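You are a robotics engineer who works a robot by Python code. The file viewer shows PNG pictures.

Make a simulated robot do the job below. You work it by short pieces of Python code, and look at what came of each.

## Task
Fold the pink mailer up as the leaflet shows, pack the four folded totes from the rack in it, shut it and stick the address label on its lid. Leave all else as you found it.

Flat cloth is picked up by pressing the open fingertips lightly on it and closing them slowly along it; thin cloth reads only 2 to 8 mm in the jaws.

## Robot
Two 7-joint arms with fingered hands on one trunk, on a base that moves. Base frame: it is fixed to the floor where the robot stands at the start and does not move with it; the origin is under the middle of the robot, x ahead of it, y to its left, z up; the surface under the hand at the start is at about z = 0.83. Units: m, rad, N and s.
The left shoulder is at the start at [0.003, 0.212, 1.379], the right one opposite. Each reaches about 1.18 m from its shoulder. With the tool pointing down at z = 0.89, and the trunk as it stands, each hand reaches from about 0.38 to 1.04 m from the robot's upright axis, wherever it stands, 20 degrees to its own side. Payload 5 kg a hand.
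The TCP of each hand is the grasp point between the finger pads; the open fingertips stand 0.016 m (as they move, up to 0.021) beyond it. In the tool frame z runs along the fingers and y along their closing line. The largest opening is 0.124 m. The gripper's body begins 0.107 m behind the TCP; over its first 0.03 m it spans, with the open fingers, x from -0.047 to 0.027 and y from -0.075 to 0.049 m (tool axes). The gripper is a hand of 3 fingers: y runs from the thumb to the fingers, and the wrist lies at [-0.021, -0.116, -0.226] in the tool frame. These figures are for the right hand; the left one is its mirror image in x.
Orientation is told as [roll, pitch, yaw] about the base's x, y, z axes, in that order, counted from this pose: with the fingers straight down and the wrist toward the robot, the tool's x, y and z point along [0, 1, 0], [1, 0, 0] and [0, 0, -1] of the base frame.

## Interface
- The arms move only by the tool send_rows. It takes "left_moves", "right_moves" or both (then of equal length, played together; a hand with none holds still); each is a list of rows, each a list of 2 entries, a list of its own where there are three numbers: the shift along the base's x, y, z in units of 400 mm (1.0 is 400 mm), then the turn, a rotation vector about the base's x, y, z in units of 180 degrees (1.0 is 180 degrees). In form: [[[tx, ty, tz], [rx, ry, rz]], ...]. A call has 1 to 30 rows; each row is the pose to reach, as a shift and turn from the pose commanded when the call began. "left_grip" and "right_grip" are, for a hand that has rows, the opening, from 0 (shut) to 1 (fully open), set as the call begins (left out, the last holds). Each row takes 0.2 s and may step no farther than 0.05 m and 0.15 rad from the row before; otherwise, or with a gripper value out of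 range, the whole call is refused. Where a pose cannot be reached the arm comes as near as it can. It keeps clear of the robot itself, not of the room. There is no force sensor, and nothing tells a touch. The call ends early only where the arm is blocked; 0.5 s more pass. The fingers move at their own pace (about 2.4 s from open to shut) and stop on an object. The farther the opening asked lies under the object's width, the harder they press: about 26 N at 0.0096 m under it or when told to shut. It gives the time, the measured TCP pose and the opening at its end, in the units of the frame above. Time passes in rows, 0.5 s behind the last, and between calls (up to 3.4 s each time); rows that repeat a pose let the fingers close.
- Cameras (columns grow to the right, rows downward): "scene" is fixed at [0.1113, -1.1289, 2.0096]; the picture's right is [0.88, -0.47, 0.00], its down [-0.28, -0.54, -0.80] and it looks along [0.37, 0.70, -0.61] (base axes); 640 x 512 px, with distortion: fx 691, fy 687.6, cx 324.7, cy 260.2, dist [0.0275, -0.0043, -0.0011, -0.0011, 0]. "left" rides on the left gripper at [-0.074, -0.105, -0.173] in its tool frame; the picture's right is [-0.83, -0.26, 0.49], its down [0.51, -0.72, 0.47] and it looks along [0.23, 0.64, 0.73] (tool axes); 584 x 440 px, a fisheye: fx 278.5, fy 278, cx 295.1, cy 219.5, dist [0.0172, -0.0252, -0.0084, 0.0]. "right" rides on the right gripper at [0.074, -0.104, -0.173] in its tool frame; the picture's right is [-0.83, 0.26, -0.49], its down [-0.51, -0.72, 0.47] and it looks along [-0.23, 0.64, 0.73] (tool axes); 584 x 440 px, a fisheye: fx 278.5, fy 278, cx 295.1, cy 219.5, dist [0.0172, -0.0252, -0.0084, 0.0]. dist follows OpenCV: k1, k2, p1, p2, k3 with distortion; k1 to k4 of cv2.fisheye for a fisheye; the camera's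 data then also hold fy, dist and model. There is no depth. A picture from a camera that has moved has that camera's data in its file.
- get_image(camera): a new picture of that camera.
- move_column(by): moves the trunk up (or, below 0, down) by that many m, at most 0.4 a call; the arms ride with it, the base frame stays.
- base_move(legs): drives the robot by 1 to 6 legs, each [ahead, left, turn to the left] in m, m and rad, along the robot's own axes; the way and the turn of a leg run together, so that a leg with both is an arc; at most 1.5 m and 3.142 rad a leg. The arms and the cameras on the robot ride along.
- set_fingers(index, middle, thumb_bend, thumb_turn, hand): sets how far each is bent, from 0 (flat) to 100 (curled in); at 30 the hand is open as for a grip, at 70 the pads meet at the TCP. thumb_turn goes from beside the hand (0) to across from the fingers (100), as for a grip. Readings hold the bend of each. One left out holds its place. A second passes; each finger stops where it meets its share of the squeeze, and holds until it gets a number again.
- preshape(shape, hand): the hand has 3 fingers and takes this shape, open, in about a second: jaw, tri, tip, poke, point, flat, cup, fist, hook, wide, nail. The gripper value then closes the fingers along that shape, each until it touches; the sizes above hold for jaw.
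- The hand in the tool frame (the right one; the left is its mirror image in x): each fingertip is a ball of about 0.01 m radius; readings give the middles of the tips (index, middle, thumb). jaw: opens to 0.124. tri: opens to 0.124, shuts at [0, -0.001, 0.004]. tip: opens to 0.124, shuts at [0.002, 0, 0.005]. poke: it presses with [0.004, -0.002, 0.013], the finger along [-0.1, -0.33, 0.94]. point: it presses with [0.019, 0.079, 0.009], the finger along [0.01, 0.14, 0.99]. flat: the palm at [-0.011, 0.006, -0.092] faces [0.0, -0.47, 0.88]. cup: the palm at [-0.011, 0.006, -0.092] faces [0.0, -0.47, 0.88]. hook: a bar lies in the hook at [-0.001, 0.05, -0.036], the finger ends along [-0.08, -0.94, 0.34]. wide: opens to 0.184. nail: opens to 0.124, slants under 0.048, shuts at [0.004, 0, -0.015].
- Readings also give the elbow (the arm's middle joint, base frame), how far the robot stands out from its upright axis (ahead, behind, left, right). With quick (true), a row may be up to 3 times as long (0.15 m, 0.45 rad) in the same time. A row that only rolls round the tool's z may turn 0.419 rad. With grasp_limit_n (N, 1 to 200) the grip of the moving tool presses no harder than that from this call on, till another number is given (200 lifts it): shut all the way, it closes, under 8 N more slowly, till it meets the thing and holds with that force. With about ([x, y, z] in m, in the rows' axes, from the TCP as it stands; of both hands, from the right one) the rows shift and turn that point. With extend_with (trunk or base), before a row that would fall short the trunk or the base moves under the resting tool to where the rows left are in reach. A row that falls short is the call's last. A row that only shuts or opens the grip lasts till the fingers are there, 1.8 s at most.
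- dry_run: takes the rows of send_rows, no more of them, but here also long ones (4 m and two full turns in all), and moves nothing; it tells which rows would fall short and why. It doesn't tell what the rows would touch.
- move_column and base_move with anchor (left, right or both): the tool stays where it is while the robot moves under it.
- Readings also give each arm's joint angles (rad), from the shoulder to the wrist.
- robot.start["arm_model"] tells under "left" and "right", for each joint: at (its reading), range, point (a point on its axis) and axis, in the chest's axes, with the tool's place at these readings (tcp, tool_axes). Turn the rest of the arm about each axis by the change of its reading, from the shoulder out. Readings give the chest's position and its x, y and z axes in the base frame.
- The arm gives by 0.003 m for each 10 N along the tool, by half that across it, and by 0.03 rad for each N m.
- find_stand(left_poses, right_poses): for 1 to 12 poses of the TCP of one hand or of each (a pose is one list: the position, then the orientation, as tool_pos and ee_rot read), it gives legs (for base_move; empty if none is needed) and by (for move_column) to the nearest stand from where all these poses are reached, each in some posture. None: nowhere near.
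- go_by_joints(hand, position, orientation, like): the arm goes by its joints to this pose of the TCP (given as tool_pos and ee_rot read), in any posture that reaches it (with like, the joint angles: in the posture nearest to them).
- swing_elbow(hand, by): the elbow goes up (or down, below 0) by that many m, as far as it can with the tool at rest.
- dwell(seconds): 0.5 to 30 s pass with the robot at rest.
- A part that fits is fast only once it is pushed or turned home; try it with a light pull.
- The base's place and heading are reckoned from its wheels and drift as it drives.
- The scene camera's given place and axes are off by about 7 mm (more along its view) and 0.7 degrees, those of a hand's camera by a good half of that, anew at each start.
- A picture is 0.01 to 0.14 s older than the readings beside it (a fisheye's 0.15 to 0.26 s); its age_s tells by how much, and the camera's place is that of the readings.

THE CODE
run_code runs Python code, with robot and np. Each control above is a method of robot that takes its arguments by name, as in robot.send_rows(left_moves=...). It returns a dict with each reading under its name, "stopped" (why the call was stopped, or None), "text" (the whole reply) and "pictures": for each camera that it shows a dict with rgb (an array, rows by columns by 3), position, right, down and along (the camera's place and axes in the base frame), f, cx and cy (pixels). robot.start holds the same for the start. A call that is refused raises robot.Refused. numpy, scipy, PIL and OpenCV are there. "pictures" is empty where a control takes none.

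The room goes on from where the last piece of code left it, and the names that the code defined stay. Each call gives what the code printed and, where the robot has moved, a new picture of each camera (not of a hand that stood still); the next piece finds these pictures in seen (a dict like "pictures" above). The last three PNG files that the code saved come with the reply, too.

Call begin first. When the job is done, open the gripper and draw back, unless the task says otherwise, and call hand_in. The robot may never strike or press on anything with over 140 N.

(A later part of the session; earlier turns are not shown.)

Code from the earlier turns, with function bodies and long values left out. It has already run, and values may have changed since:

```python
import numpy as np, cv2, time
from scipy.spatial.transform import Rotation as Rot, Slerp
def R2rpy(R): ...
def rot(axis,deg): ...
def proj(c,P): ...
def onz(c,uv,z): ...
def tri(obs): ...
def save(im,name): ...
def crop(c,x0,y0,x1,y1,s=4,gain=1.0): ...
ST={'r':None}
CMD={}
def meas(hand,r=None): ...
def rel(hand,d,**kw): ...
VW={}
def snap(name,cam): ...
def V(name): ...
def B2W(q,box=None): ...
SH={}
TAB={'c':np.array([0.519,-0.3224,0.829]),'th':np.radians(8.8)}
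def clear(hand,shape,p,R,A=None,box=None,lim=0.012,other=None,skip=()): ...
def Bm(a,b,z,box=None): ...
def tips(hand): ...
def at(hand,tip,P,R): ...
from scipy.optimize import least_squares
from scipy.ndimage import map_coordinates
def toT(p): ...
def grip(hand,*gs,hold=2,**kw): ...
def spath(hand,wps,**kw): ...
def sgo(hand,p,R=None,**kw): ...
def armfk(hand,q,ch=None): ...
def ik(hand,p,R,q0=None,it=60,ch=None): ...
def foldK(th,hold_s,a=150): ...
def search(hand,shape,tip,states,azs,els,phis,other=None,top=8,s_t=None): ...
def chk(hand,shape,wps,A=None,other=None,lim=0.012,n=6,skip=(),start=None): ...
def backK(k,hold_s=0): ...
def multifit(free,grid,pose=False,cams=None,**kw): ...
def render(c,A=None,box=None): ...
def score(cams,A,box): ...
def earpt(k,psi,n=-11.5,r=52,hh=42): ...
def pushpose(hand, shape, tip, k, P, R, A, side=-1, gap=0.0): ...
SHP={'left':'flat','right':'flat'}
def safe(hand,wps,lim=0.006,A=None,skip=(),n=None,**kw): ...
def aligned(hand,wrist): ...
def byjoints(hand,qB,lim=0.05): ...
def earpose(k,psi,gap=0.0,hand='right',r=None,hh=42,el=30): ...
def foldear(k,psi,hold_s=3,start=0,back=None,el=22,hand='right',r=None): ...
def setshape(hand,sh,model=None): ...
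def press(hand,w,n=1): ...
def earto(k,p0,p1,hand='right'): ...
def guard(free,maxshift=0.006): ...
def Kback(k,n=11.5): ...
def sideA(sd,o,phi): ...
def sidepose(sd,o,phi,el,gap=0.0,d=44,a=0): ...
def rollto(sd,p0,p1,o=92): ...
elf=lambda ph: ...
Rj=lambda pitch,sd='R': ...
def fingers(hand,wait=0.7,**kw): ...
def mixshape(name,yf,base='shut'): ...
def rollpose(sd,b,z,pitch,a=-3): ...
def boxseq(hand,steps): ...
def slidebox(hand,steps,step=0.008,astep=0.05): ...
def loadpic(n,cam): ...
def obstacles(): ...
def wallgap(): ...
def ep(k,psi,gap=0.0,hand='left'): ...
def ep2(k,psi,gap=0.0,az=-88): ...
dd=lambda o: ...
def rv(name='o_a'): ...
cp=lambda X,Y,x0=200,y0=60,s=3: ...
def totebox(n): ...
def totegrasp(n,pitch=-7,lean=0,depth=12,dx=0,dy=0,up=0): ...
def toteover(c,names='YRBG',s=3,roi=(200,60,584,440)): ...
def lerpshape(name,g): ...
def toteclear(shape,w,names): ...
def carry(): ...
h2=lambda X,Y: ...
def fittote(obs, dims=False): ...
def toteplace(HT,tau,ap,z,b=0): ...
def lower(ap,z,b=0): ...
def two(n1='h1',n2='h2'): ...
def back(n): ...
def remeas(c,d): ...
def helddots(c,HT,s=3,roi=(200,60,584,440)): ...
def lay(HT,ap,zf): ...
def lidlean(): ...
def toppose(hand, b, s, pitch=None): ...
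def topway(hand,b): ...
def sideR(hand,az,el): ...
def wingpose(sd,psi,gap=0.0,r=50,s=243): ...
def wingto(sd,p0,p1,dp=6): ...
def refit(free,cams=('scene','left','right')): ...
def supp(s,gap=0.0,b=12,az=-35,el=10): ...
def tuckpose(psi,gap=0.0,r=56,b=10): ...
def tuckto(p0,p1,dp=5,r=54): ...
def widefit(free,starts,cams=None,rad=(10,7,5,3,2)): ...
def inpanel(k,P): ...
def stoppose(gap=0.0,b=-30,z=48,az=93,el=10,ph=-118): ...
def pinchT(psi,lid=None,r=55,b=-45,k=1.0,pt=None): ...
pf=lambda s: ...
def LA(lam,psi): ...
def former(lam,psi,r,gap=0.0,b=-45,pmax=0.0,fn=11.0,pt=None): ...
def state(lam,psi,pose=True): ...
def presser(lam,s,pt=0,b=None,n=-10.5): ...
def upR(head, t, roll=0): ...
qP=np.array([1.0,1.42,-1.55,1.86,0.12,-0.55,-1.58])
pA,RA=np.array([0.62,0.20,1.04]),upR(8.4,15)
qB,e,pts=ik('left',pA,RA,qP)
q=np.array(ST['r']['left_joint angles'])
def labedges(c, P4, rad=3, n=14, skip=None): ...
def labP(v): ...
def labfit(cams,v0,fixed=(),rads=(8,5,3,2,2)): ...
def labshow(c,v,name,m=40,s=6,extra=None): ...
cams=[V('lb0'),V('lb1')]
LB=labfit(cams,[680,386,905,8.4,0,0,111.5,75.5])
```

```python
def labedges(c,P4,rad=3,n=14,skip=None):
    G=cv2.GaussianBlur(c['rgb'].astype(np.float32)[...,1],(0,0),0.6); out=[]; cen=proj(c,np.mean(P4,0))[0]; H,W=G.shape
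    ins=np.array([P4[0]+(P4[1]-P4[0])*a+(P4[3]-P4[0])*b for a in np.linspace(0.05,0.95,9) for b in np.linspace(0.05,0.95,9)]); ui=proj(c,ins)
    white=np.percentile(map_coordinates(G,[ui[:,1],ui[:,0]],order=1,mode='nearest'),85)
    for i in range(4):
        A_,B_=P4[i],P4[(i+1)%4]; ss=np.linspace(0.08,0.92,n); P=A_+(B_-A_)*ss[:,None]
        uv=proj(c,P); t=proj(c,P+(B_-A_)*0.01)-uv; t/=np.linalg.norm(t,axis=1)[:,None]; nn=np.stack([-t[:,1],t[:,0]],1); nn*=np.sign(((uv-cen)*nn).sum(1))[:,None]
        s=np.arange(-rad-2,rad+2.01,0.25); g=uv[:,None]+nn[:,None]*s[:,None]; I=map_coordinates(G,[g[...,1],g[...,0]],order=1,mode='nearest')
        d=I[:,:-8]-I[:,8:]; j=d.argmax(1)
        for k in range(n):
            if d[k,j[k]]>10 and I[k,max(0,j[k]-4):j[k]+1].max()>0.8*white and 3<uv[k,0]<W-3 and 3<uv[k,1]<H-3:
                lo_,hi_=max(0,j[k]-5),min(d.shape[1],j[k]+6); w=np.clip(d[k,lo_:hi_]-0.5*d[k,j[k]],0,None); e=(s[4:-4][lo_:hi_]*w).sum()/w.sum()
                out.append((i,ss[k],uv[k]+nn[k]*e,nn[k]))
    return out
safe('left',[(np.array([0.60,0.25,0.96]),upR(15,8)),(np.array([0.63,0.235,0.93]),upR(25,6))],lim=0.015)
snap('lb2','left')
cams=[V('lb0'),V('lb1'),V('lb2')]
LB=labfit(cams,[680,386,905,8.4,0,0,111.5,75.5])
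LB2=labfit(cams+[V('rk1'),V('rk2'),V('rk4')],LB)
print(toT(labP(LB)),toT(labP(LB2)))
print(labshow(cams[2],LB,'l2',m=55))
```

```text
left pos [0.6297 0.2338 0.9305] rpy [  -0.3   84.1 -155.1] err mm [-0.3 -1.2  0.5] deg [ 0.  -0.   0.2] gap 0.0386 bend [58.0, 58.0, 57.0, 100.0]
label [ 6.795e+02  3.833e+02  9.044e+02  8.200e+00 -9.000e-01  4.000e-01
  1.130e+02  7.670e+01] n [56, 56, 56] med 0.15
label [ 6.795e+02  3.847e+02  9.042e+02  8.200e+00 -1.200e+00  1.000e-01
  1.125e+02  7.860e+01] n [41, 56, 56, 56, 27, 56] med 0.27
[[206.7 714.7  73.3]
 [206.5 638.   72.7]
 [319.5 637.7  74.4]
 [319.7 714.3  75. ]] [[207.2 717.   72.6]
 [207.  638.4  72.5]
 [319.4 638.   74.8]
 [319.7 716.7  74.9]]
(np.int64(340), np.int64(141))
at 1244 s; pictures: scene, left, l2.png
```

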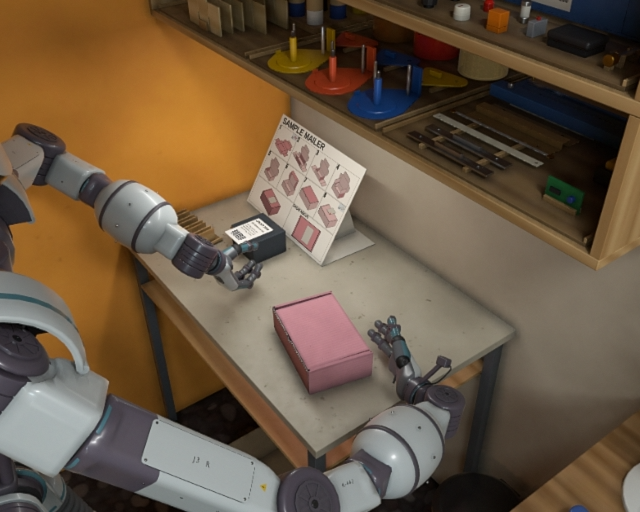

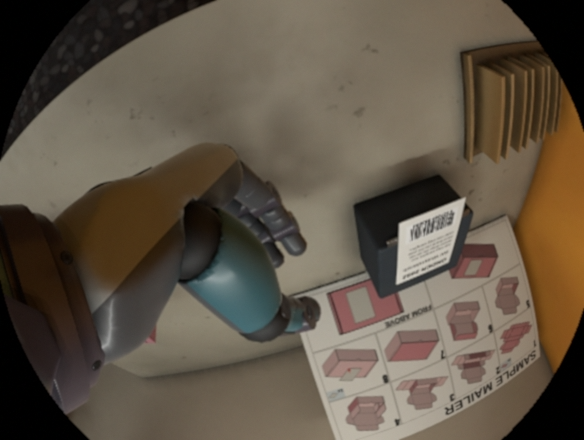

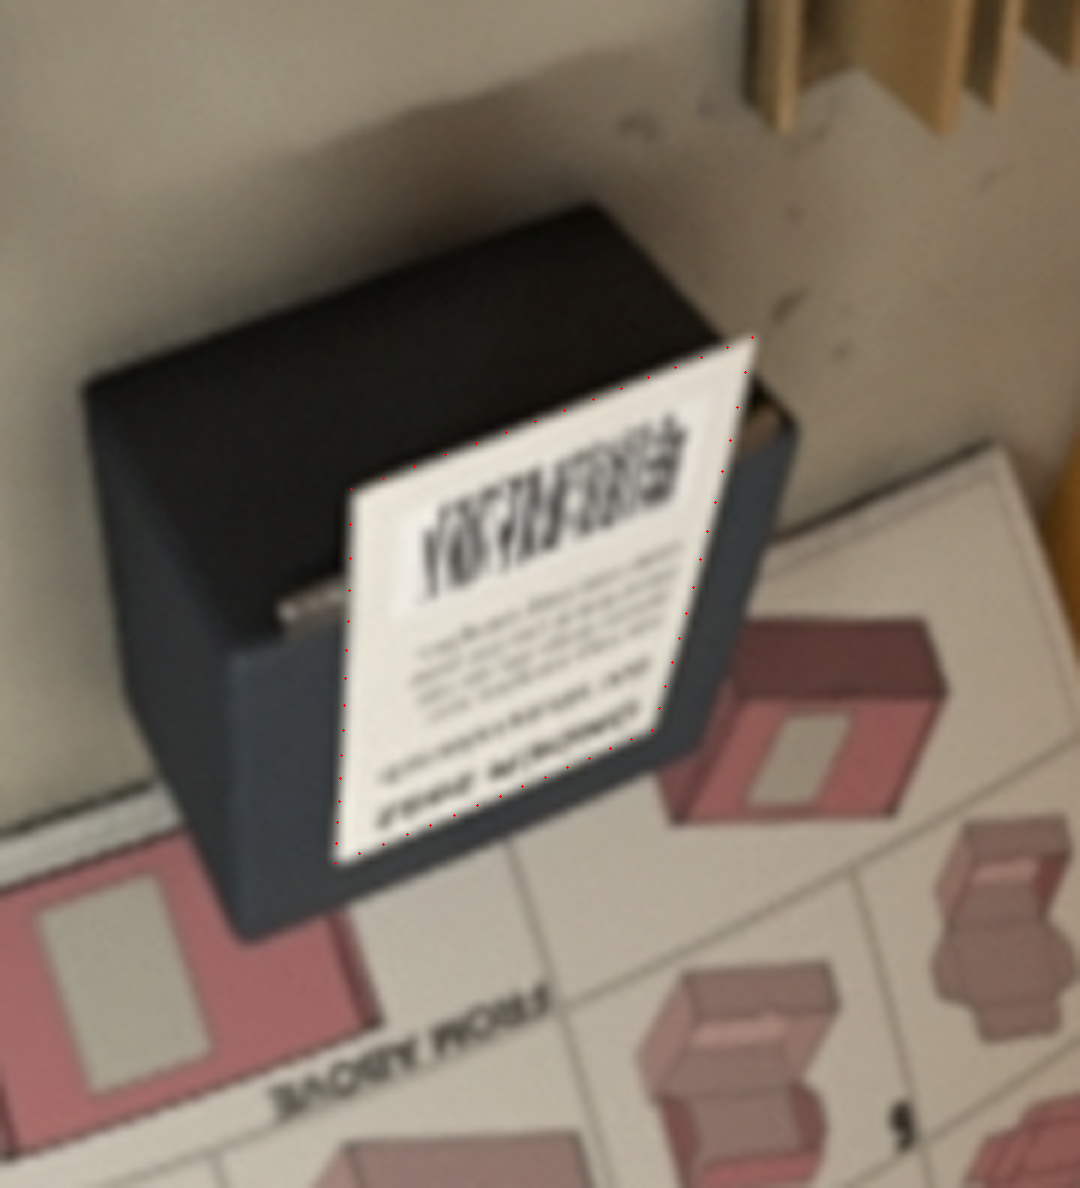

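```python
O={'lb0':(348,80),'lb1':(257,147),'lb2':(340,141)}
def T_(**kw):
    P,r=tri([(V(k),((x+0.5)/6-0.5+O[k][0],(y+0.5)/6-0.5+O[k][1])) for k,(x,y) in kw.items()]); return toT(P),r
print('topNR',T_(lb0=(215,590),lb2=(232,652)))
print('topNL',T_(lb0=(655,330),lb1=(755,312),lb2=(797,430)))
print('rollR',T_(lb0=(242,540),lb2=(283,612)))
print('rollL',T_(lb0=(620,320),lb1=(708,308),lb2=(775,415)))
print('botNR',T_(lb0=(105,460),lb2=(85,388)))
print('botNL',T_(lb0=(487,232),lb1=(630,137),lb2=(592,205)))
print('farR',T_(lb0=(365,902),lb1=(478,843),lb2=(245,942)))
print('farL',T_(lb0=(735,675),lb1=(900,610),lb2=(700,750)))
for k,pts_ in (('lb2',[(283,600),(775,405)]),('lb1',[(703,297)])):
    for x,y in pts_: print(k,toT(onz(V(k),((x+0.5)/6-0.5+O[k][0],(y+0.5)/6-0.5+O[k][1]),0.901)[0]))
print(SH['g16'],SH['g06'])
```

```text
topNR (array([240.6, 616.9,  69.9]), [[0.7, -0.8], [-1.1, 0.7]])
topNL (array([241.4, 733.5,  70.9]), [[0.8, -1.1], [-0.2, 0.0], [-1.2, 0.9]])
rollR (array([232.3, 626. ,  71.6]), [[0.4, -0.5], [-0.7, 0.5]])
rollL (array([234.2, 725.9,  71. ]), [[1.0, -1.3], [-0.2, 0.0], [-1.4, 1.2]])
botNR (array([240.5, 616.7,   1.4]), [[0.4, -0.5], [-0.6, 0.5]])
botNL (array([242.6, 734.2,  -1.7]), [[0.9, -0.6], [-0.4, -0.2], [-0.9, 0.7]])
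farR (array([346.3, 618.2,  70.4]), [[1.0, -0.2], [-0.4, 0.5], [-0.7, -0.5]])
farL (array([345.4, 733.2,  72. ]), [[1.2, -0.9], [-0.3, 0.5], [-1.2, 0.2]])
lb2 [230.3 627.2  70.5]
lb2 [231.  727.6  70.5]
lb1 [231.8 726.3  70.5]
{'index': [(np.float64(10.0), np.float64(42.0), np.float64(-95.0), np.float64(10.0)), (np.float64(9.0), np.float64(45.76), np.float64(-36.32), np.float64(11.0)), (np.float64(9.0), np.float64(30.32), np.float64(-6.0), np.float64(10.0)), (np.float64(8.0), np.float64(19.92), np.float64(5.0), np.float64(10.0))], 'middle': [(np.float64(-15.0), np.float64(48.0), np.float64(-100.0), np.float64(10.0)), (np.float64(-15.0), np.float64(55.76), np.float64(-43.28), np.float64(11.0)), (np.float64(-16.0), np.float64(32.96), np.float64(-10.64), np.float64(10.0)), (np.float64(-16.0), np.float64(19.92), np.float64(5.0), np.float64(10.0))], 'thumb': [(np.float64(10.0), np.float64(-33.0), np.float64(-120.0), np.float64(15.0)), (np.float64(4.0), np.float64(-35.2), np.float64(-58.64), np.float64(16.0)), (np.float64(0.0), np.float64(-26.96), np.float64(-15.32), np.float64(11.0)), (np.float64(0.0), np.float64(-20.92), np.float64(4.0), np.float64(10.0))]} {'index': [(np.float64(10.0), np.float64(42.0), np.float64(-95.0), np.float64(10.0)), (np.float64(9.0), np.float64(42.16), np.float64(-36.12), np.float64(11.0)), (np.float64(9.0), np.float64(25.12), np.float64(-6.0), np.float64(10.0)), (np.float64(8.0), np.float64(13.719999999999999), np.float64(5.0), np.float64(10.0))], 'middle': [(np.float64(-15.0), np.float64(48.0), np.float64(-100.0), np.float64(10.0)), (np.float64(-15.0), np.float64(52.16), np.float64(-42.48), np.float64(11.0)), (np.float64(-16.0), np.float64(27.36), np.float64(-10.24), np.float64(10.0)), (np.float64(-16.0), np.float64(13.719999999999999), np.float64(5.0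), np.float64(10.0))], 'thumb': [(np.float64(10.0), np.float64(-33.0), np.float64(-120.0), np.float64(15.0)), (np.float64(4.0), np.float64(-33.2), np.float64(-58.24), np.float64(16.0)), (np.float64(0.0), np.float64(-21.36), np.float64(-15.12), np.float64(11.0)), (np.float64(0.0), np.float64(-14.719999999999999), np.float64(4.0), np.float64(10.0))]}
at 1244 s; pictures: none, as the robot has not moved
```

```python
_ob0=obstacles
def obstacles():
    o=_ob0(); Rt=rot('z',np.degrees(TAB['th']))
    o['disp']=(B2W(np.array([0.2935,0.6755,0.035]),TAB),Rt,np.array([0.053,0.059,0.0365]))
    o['roller']=(B2W(np.array([0.2355,0.6755,0.0685]),TAB),Rt,np.array([0.0055,0.051,0.0035]))
    c,R_,h=o['rack']; o['rack']=(np.array([c[0],c[1],0.851]),R_,np.array([h[0],h[1],0.022]))
    return o
print(TAB)
RL=upR(8.2,6.5); uL=np.array([np.cos(np.radians(8.2)),np.sin(np.radians(8.2)),0])
PN=labP(LB)[:2].mean(0); PN[2]=0.9046; print(PN)
def labpinch(d,dz=0.0): return at('left',(-1.5,0,4.0),PN+uL*d/1000+[0,0,dz/1000],RL)
for d in (-30,0,11.5): print(d,labpinch(d)[0].round(4),clear('left','g16',*labpinch(d),lim=0.03))
grip('left',0.18); SHP['left']='g16'
safe('left',[(np.array([0.59,0.27,0.94]),upR(15,6.5)),labpinch(-45,25),labpinch(-35,0),labpinch(-16,0)],lim=0.006,step=0.015); wallgap()
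c=snap('lb3','left'); v3=labfit([c],LB,fixed=(4,5,6,7))
LB3=labfit(cams+[c],LB)
labshow(c,LB3,'l3',m=55,extra=tips('left'))
cs=snap('lbs','scene'); save(crop(cs,170,180,310,290,7),'ls')
print(toT(tips('left')))
```

```text
{'c': array([ 0.518 , -0.324 ,  0.8305]), 'th': np.float64(0.1466076571675237)}
[0.62359885 0.37524341 0.9046    ]
Traceback (most recent call last):
  File "code37", line 4, in obstacles
    o=_ob0(); Rt=rot('z',8.4)
  File "code87", line 4, in obstacles
    o=_ob1(); Rt=rot('z',8.4); o['owall']=(B2W([0,1.08,0.2],TAB),Rt,np.array([1.5,0.1,1.])); o['mug']=(np.array([0.63,-0.76,0.95]),Rt,np.array([0.08,0.07,0.07])); return o
  File "code37", line 4, in obstacles
    o=_ob0(); Rt=rot('z',8.4)
  File "code87", line 4, in obstacles
    o=_ob1(); Rt=rot('z',8.4); o['owall']=(B2W([0,1.08,0.2],TAB),Rt,np.array([1.5,0.1,1.])); o['mug']=(np.array([0.63,-0.76,0.95]),Rt,np.array([0.08,0.07,0.07])); return o
RecursionError: maximum recursion depth exceeded
at 1244 s; pictures: none, as the robot has not moved
```

```python
def obstacles():
    Rt=rot('z',8.4); f=lambda q:B2W(np.array(q,float),TAB); a=np.array
    return {'table':(f([0.305,0.48,-0.015]),Rt,a([0.305,0.48,0.015])),'leg':(f([0.03,0.03,-0.3]),Rt,a([0.025,0.025,0.3])),
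      'shelf':(f([0.45,0.4,0.715]),Rt,a([0.26,0.78,0.1])),'wall':(f([0.72,0.4,0.3]),Rt,a([0.1,2,1.])),
      'disp':(f([0.2935,0.6755,0.035]),Rt,a([0.053,0.059,0.0365])),'roller':(f([0.2355,0.6755,0.0685]),Rt,a([0.0055,0.051,0.0035])),
      'rack':(a([0.543,0.548,0.851]),Rt,a([0.075,0.105,0.022])),
      'leaf':(a([0.865,0.44,0.963]),rot('z',5.4)@rot('y',24.5),a([0.004,0.215,0.15])),
      'cab':(f([0.35,-0.76,-0.35]),Rt,a([0.37,0.4,0.416])),'mug':(a([0.63,-0.76,0.95]),Rt,a([0.08,0.07,0.07])),
      'fan':(a([0.97,-0.79,1.1]),Rt,a([0.14,0.15,0.22])),'owall':(f([0,1.08,0.2]),Rt,a([1.5,0.1,1.]))}
def labpinch(d,dz=0.0): return at('left',(-1.5,0,4.0),PN+uL*d/1000+[0,0,dz/1000],RL)
for d in (-35,0,11.5): print(d,labpinch(d)[0].round(4),clear('left','g16',*labpinch(d),lim=0.03))
grip('left',0.18); SHP['left']='g16'
safe('left',[(np.array([0.59,0.27,0.94]),upR(15,6.5)),labpinch(-45,25),labpinch(-35,0),labpinch(-16,0)],lim=0.006,step=0.015); wallgap()
c=snap('lb3','left'); v3=labfit([c],LB,fixed=(4,5,6,7))
LB3=labfit(cams+[c],LB)
labshow(c,LB3,'l3',m=55,extra=tips('left'))
cs=snap('lbs','scene'); save(crop(cs,170,180,310,290,7),'ls')
print(toT(tips('left')))
```

```text
-35 [0.5848 0.3712 0.9051] {'table': (13.1, 'middle')}
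0 [0.6195 0.3762 0.9051] {'table': (13.1, 'middle'), 'disp': (25.1, 'index'), 'roller': (16.9, 'index')}
11.5 [0.6308 0.3778 0.9051] {'table': (13.1, 'middle'), 'disp': (13.6, 'index'), 'roller': (7.0, 'index')}
left gap 0.0213 [62.0, 63.0, 63.0, 100.0] [[-0.0073, 0.021, 0.005], [0.0149, 0.0212, 0.0045], [0.0004, -0.0217, 0.0045]]
left pos [0.6025 0.3741 0.9065] rpy [  -1.    83.7 -172.5] err mm [-1.1  0.2  1.4] deg [ 0.1 -0.2  0.3] gap 0.0214 bend [62.0, 63.0, 63.0, 100.0]
elbow [0.0902 0.4899 1.32  ] wall gap 0.035
label [ 6.816e+02  3.819e+02  9.029e+02  8.600e+00 -9.000e-01  4.000e-01
  1.130e+02  7.670e+01] n [41] med 0.06
label [ 6.793e+02  3.829e+02  9.046e+02  8.500e+00 -7.000e-01  6.000e-01
  1.131e+02  7.600e+01] n [56, 56, 56, 41] med 0.29
[[188.2 685.6  54.6]
 [187.8 663.4  54.4]
 [192.4 677.8  97.1]]
at 1249 s; pictures: scene, left, l3.png, ls.png
```

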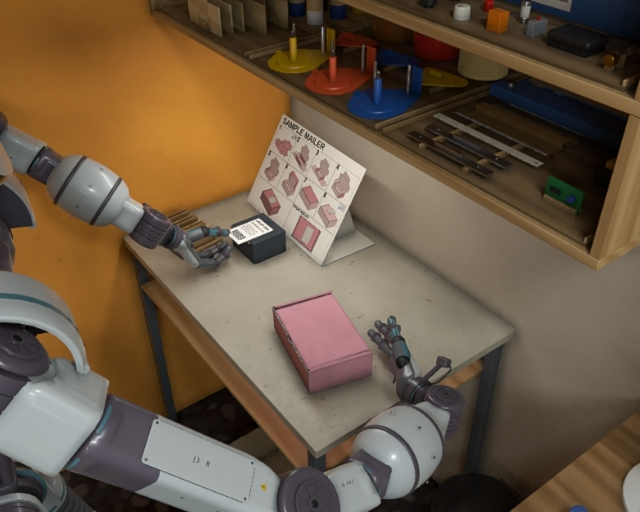

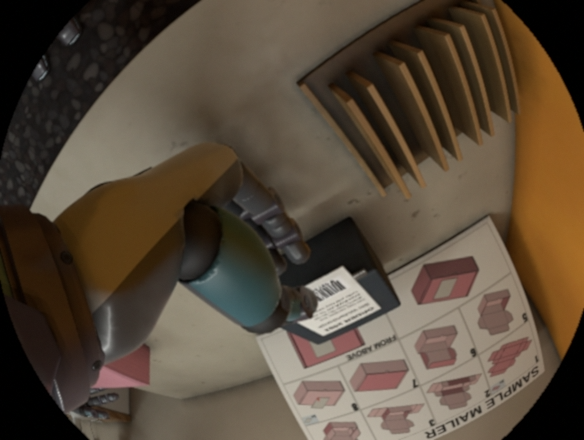

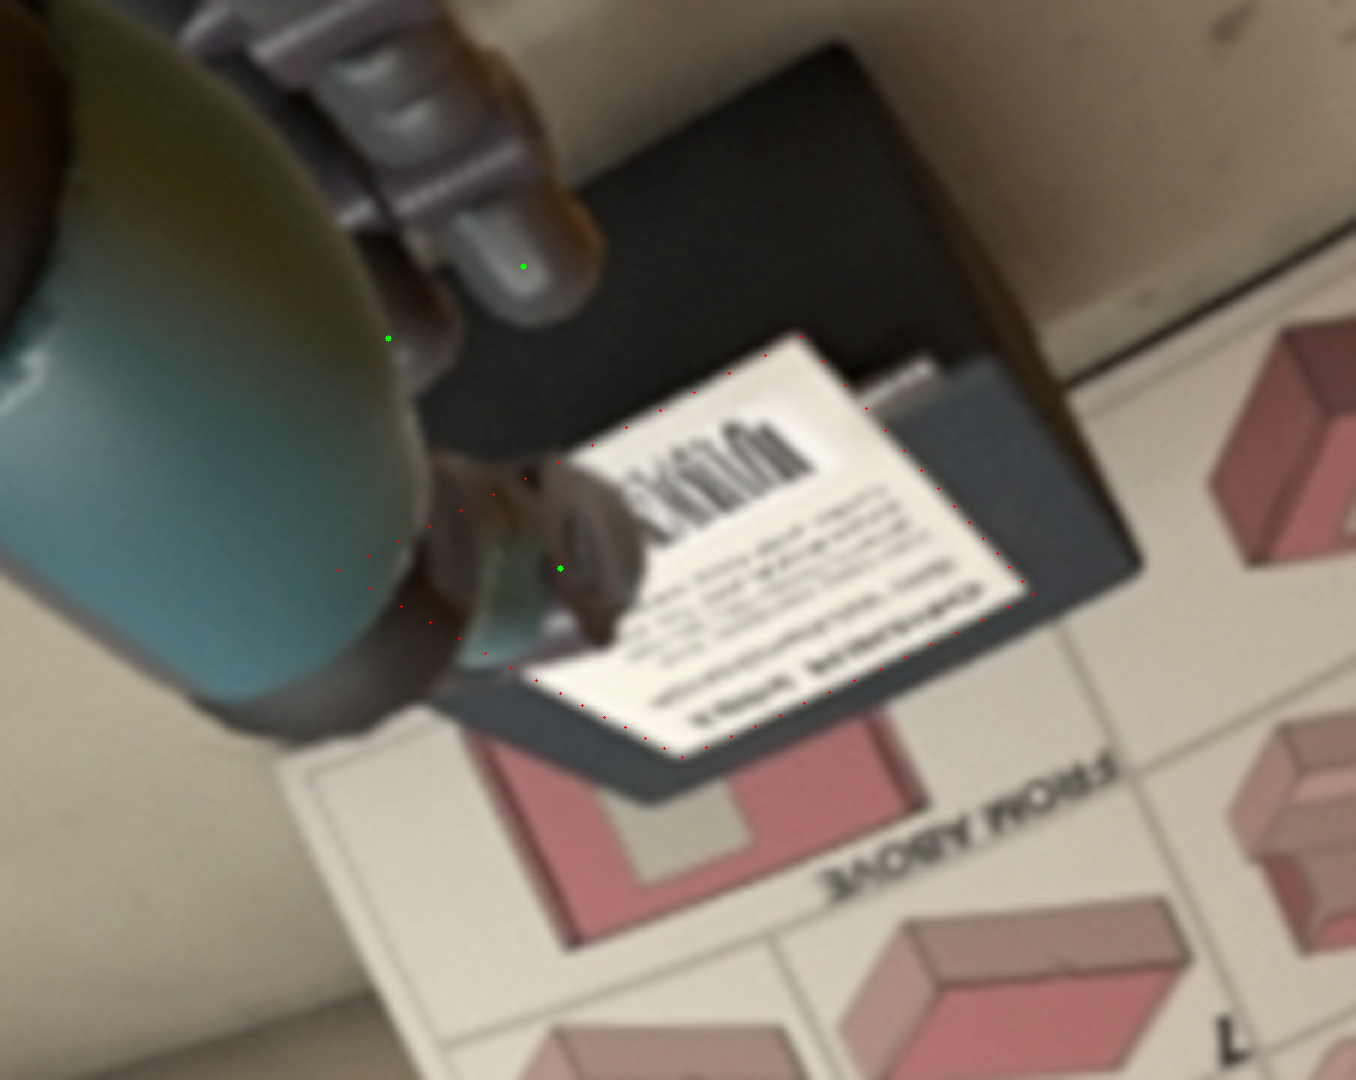

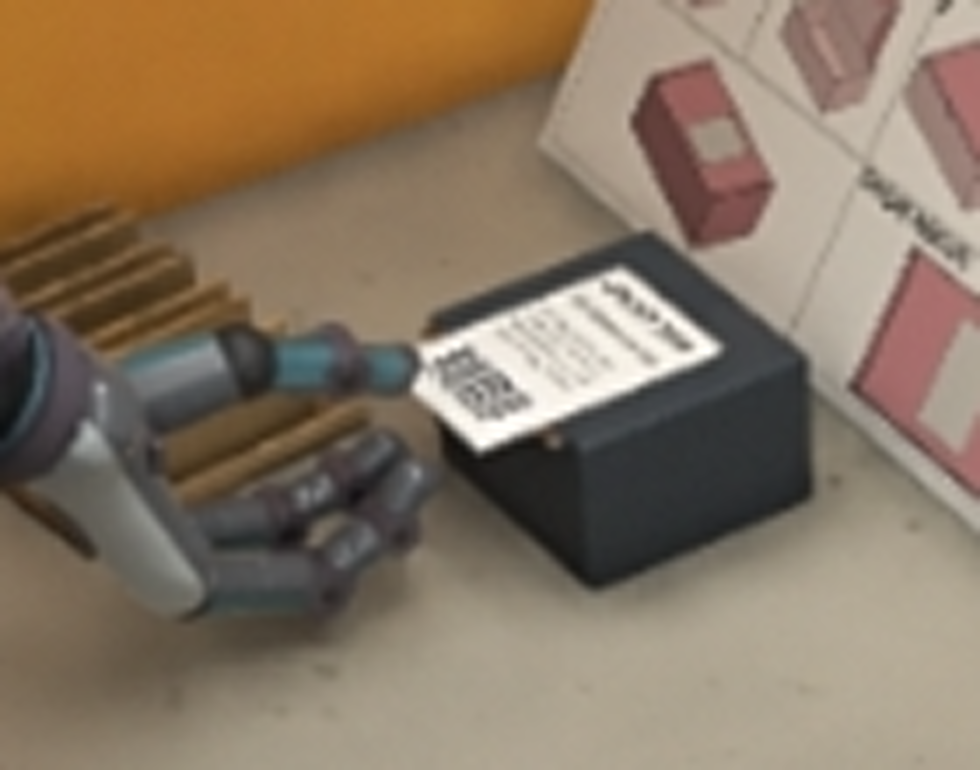

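```python
sgo('left',*labpinch(13,-0.6),step=0.006); print(toT(tips('left')))
grip('left',0.11,0.05); print(toT(tips('left')))
grip('left',0.0,hold=4); SHP['left']='g00'; print(toT(tips('left')))
c=snap('lb4','left'); v4=labfit([c],LB3,fixed=(6,7))
labshow(c,LB3,'l3',m=55,extra=tips('left'))
cs=snap('lbs','scene'); save(crop(cs,170,180,310,290,7),'ls')
```

```text
left pos [0.6325 0.3786 0.9056] rpy [  -1.    83.5 -172.6] err mm [0.2 0.6 1.1] deg [ 0.1 -0.   0.1] gap 0.0214 bend [62.0, 63.0, 63.0, 100.0]
[[218.5 685.7  53.7]
 [218.  663.5  53.5]
 [222.8 677.9  96.2]]
left gap 0.0081 [69.0, 68.0, 68.0, 100.0] [[-0.0092, 0.0122, 0.0045], [0.0163, 0.0131, 0.0045], [-0.0002, -0.0142, 0.0033]]
[[218.8 687.3  62.3]
 [218.7 661.8  61.3]
 [220.5 678.3  88.6]]
left gap 0.0001 [71.0, 71.0, 71.0, 100.0] [[-0.0103, 0.0056, 0.0042], [0.0157, 0.0069, 0.0038], [-0.0011, -0.0082, 0.0027]]
[[219.8 688.3  69.2]
 [219.1 662.3  67.9]
 [219.8 679.1  83.1]]
label [ 6.789e+02  3.818e+02  9.026e+02  8.500e+00 -5.000e-01  1.000e-01
  1.131e+02  7.600e+01] n [37] med 0.03
at 1255 s; pictures: scene, left, l3.png, ls.png
```

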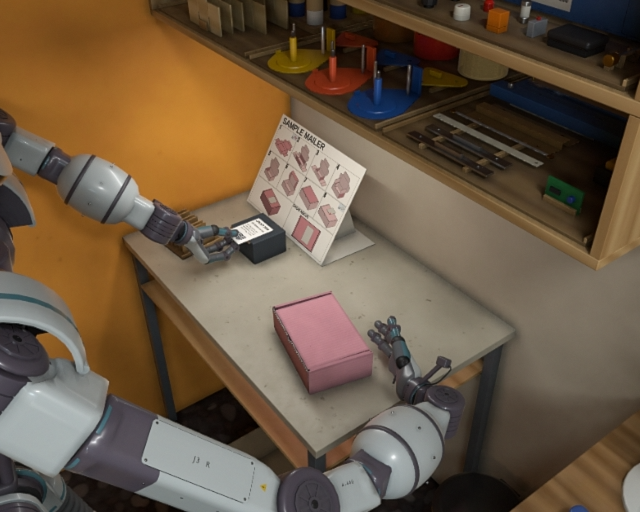

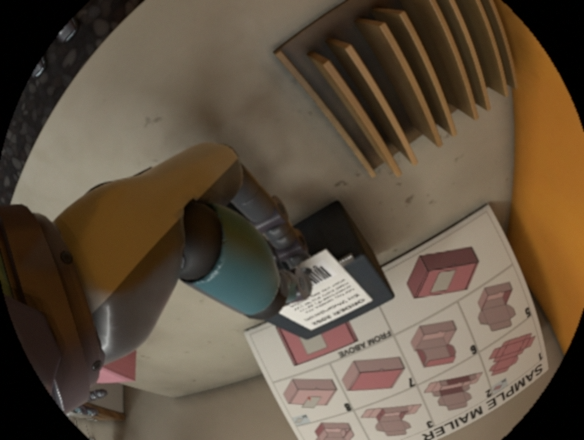

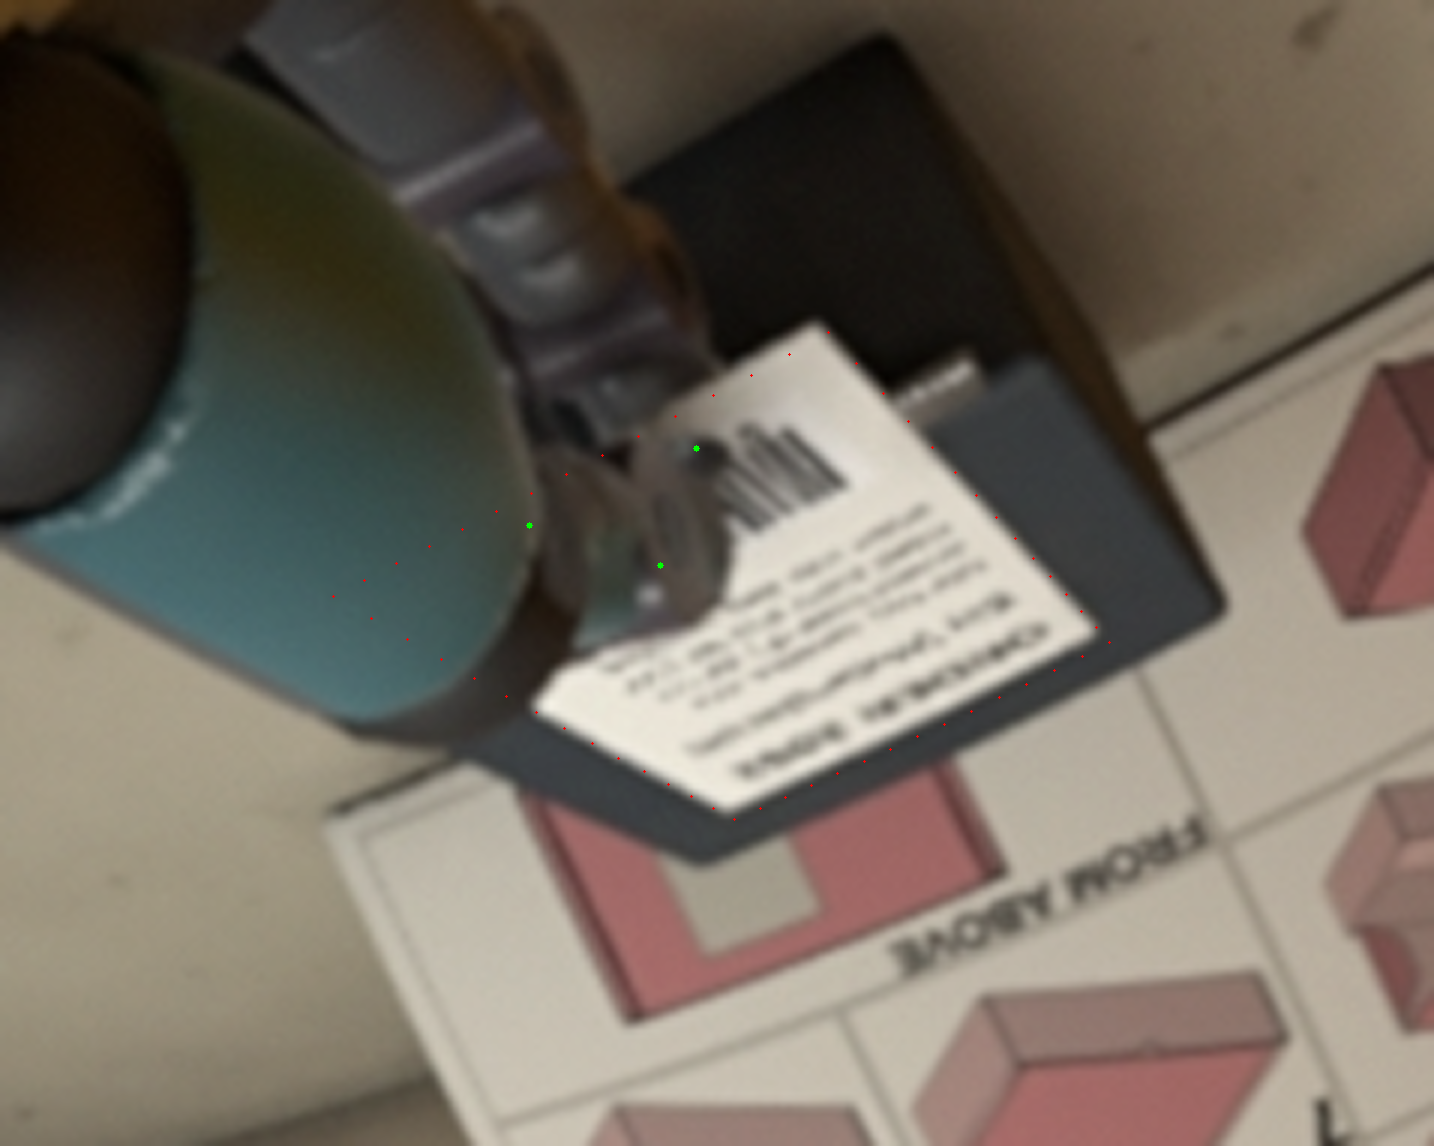

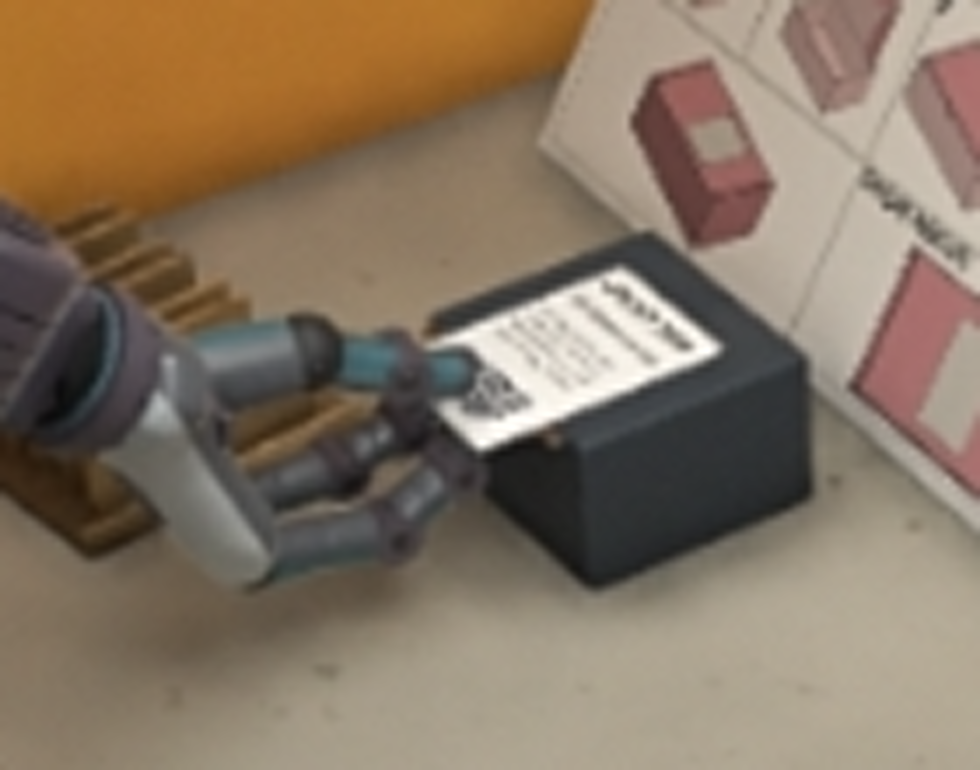

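```python
rel('left',-uL*0.012+[0,0,0.003],step=0.002)
print(ST['r']['left_fingertips'])
c=snap('lb5','left'); v5=labfit([c],v4+np.r_[-12*uL[0],-12*uL[1],2,0,0,0,0,0],fixed=(6,7))
labshow(c,v5,'l3',m=55,extra=tips('left'))
cs=snap('lbs','scene'); save(crop(cs,170,180,310,290,7),'ls')
```

```text
left pos [0.6208 0.3766 0.9075] rpy [  -1.1   83.5 -172.6] err mm [0.4 0.3 0. ] deg [0.1 0.  0.3] gap 0.0001 bend [71.0, 71.0, 71.0, 100.0]
[[-0.0085, 0.007, 0.0048], [0.0159, 0.0067, 0.0053], [0.0002, -0.0079, 0.0026]]
label [ 6.684e+02  3.774e+02  9.054e+02  8.200e+00 -6.000e-01 -9.000e-01
  1.131e+02  7.600e+01] n [37] med 0.04
at 1257 s; pictures: scene, left, l3.png, ls.png
```

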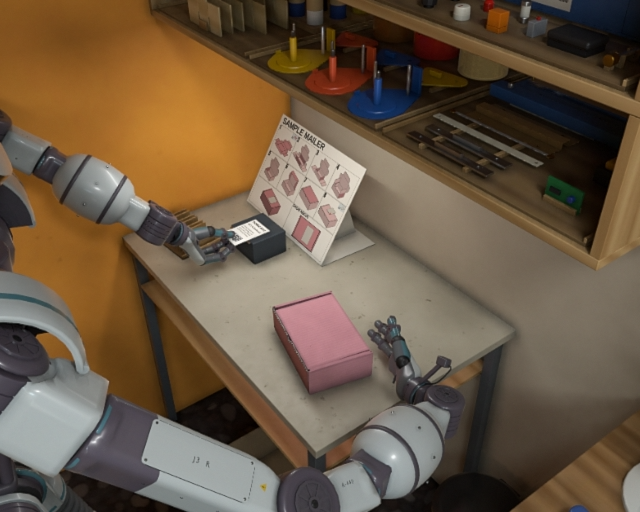

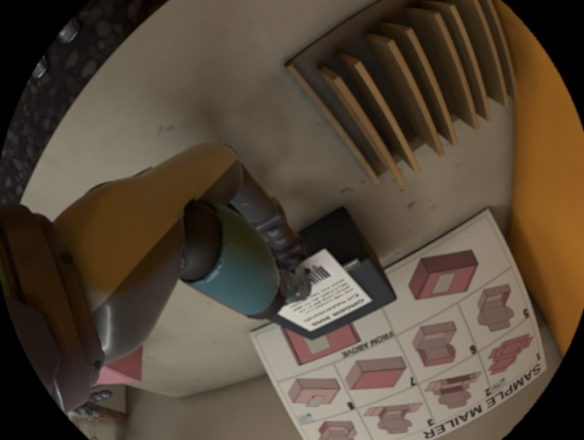

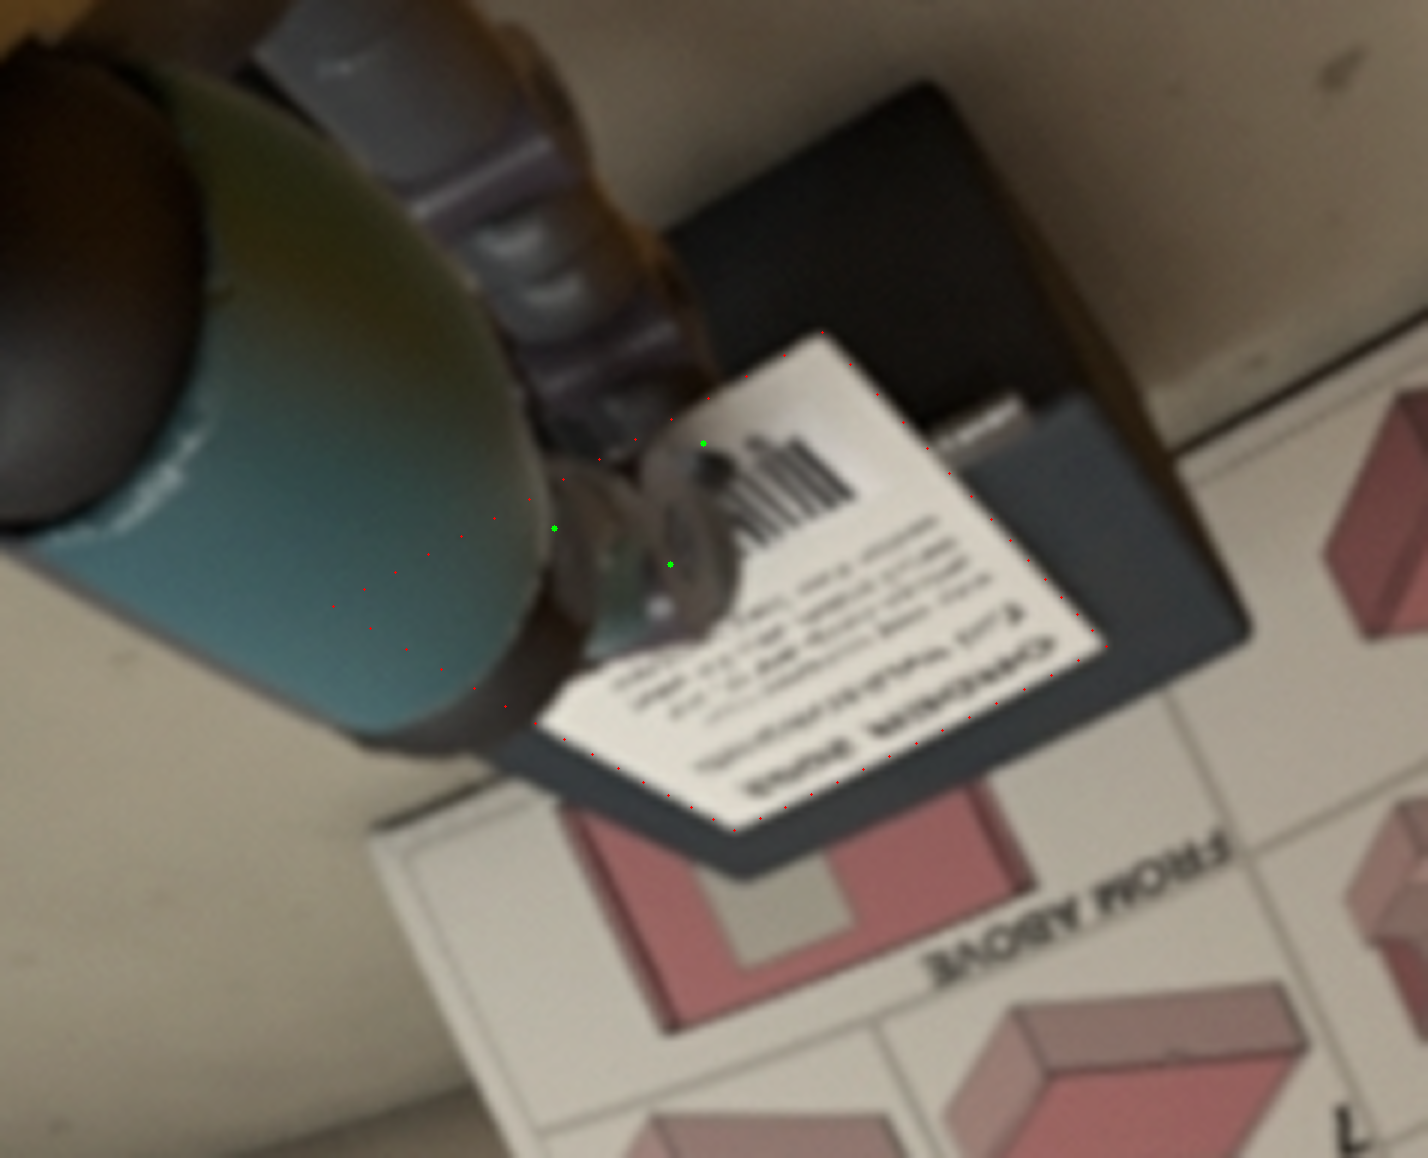

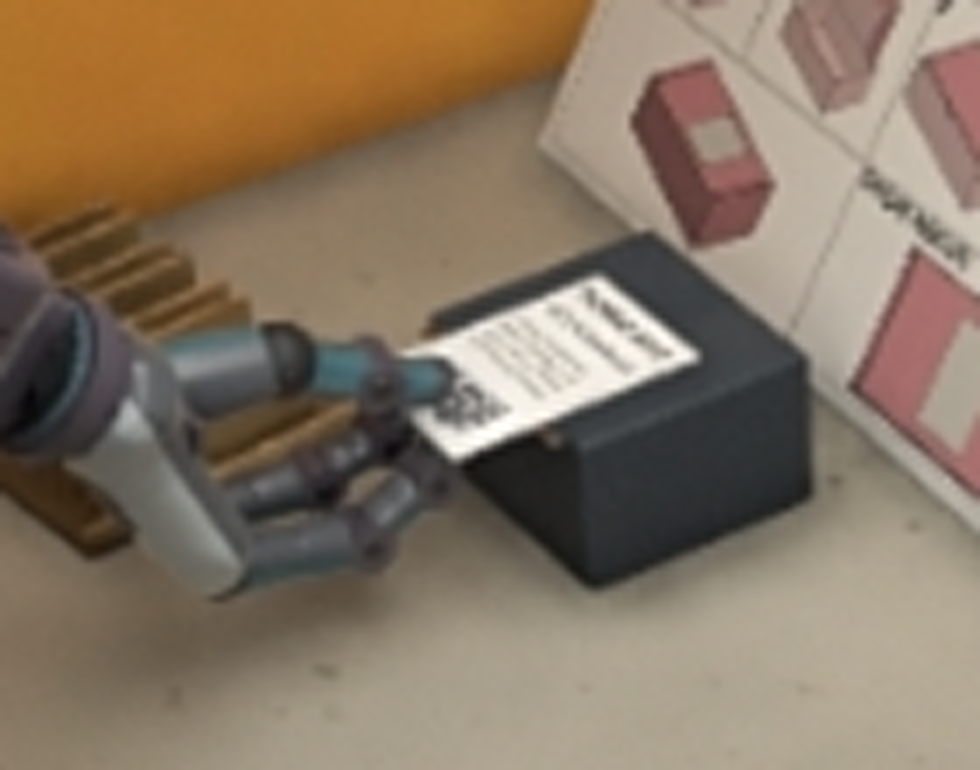

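```python
p,R=CMD['left']
spath('left',[(p-uL*0.015+[0,0,0.012],R),(p-uL*0.025+[0,-0.005,0.05],R)],step=0.006)
def labmove(v,p0,R0,p1,R1):
    Rl=R1@R0.T@rot('z',v[3])@rot('y',v[4])@rot('x',v[5]); c_=p1+R1@R0.T@(np.array(v[:3])/1000-p0)
    e=Rot.from_matrix(Rl).as_euler('ZYX',degrees=True); return np.r_[c_*1000,e,v[6],v[7]]
LT=(v5.copy(),*VW['lb5']['tool'])
c=snap('lb6','left'); vg=labmove(*LT,*meas('left')); print(vg.round(1)); v6=labfit([c],vg,fixed=(6,7))
labshow(c,vg,'l3',m=55,extra=tips('left'))
cs=snap('lbs','scene'); save(crop(cs,160,170,310,290,7),'ls')
```

```text
left pos [0.5961 0.3684 0.958 ] rpy [  -1.4   83.7 -173.3] err mm [0.4 0.7 0.5] deg [ 0.2 -0.1 -0.2] gap 0.0001 bend [71.0, 71.0, 71.0, 100.0]
[ 6.437e+02  3.688e+02  9.561e+02  7.700e+00 -8.000e-01 -8.000e-01
  1.131e+02  7.600e+01]
label [ 6.446e+02  3.720e+02  9.543e+02  7.500e+00 -9.000e-01 -1.200e+00
  1.131e+02  7.600e+01] n [37] med 0.08
at 1260 s; pictures: scene, left, l3.png, ls.png
```

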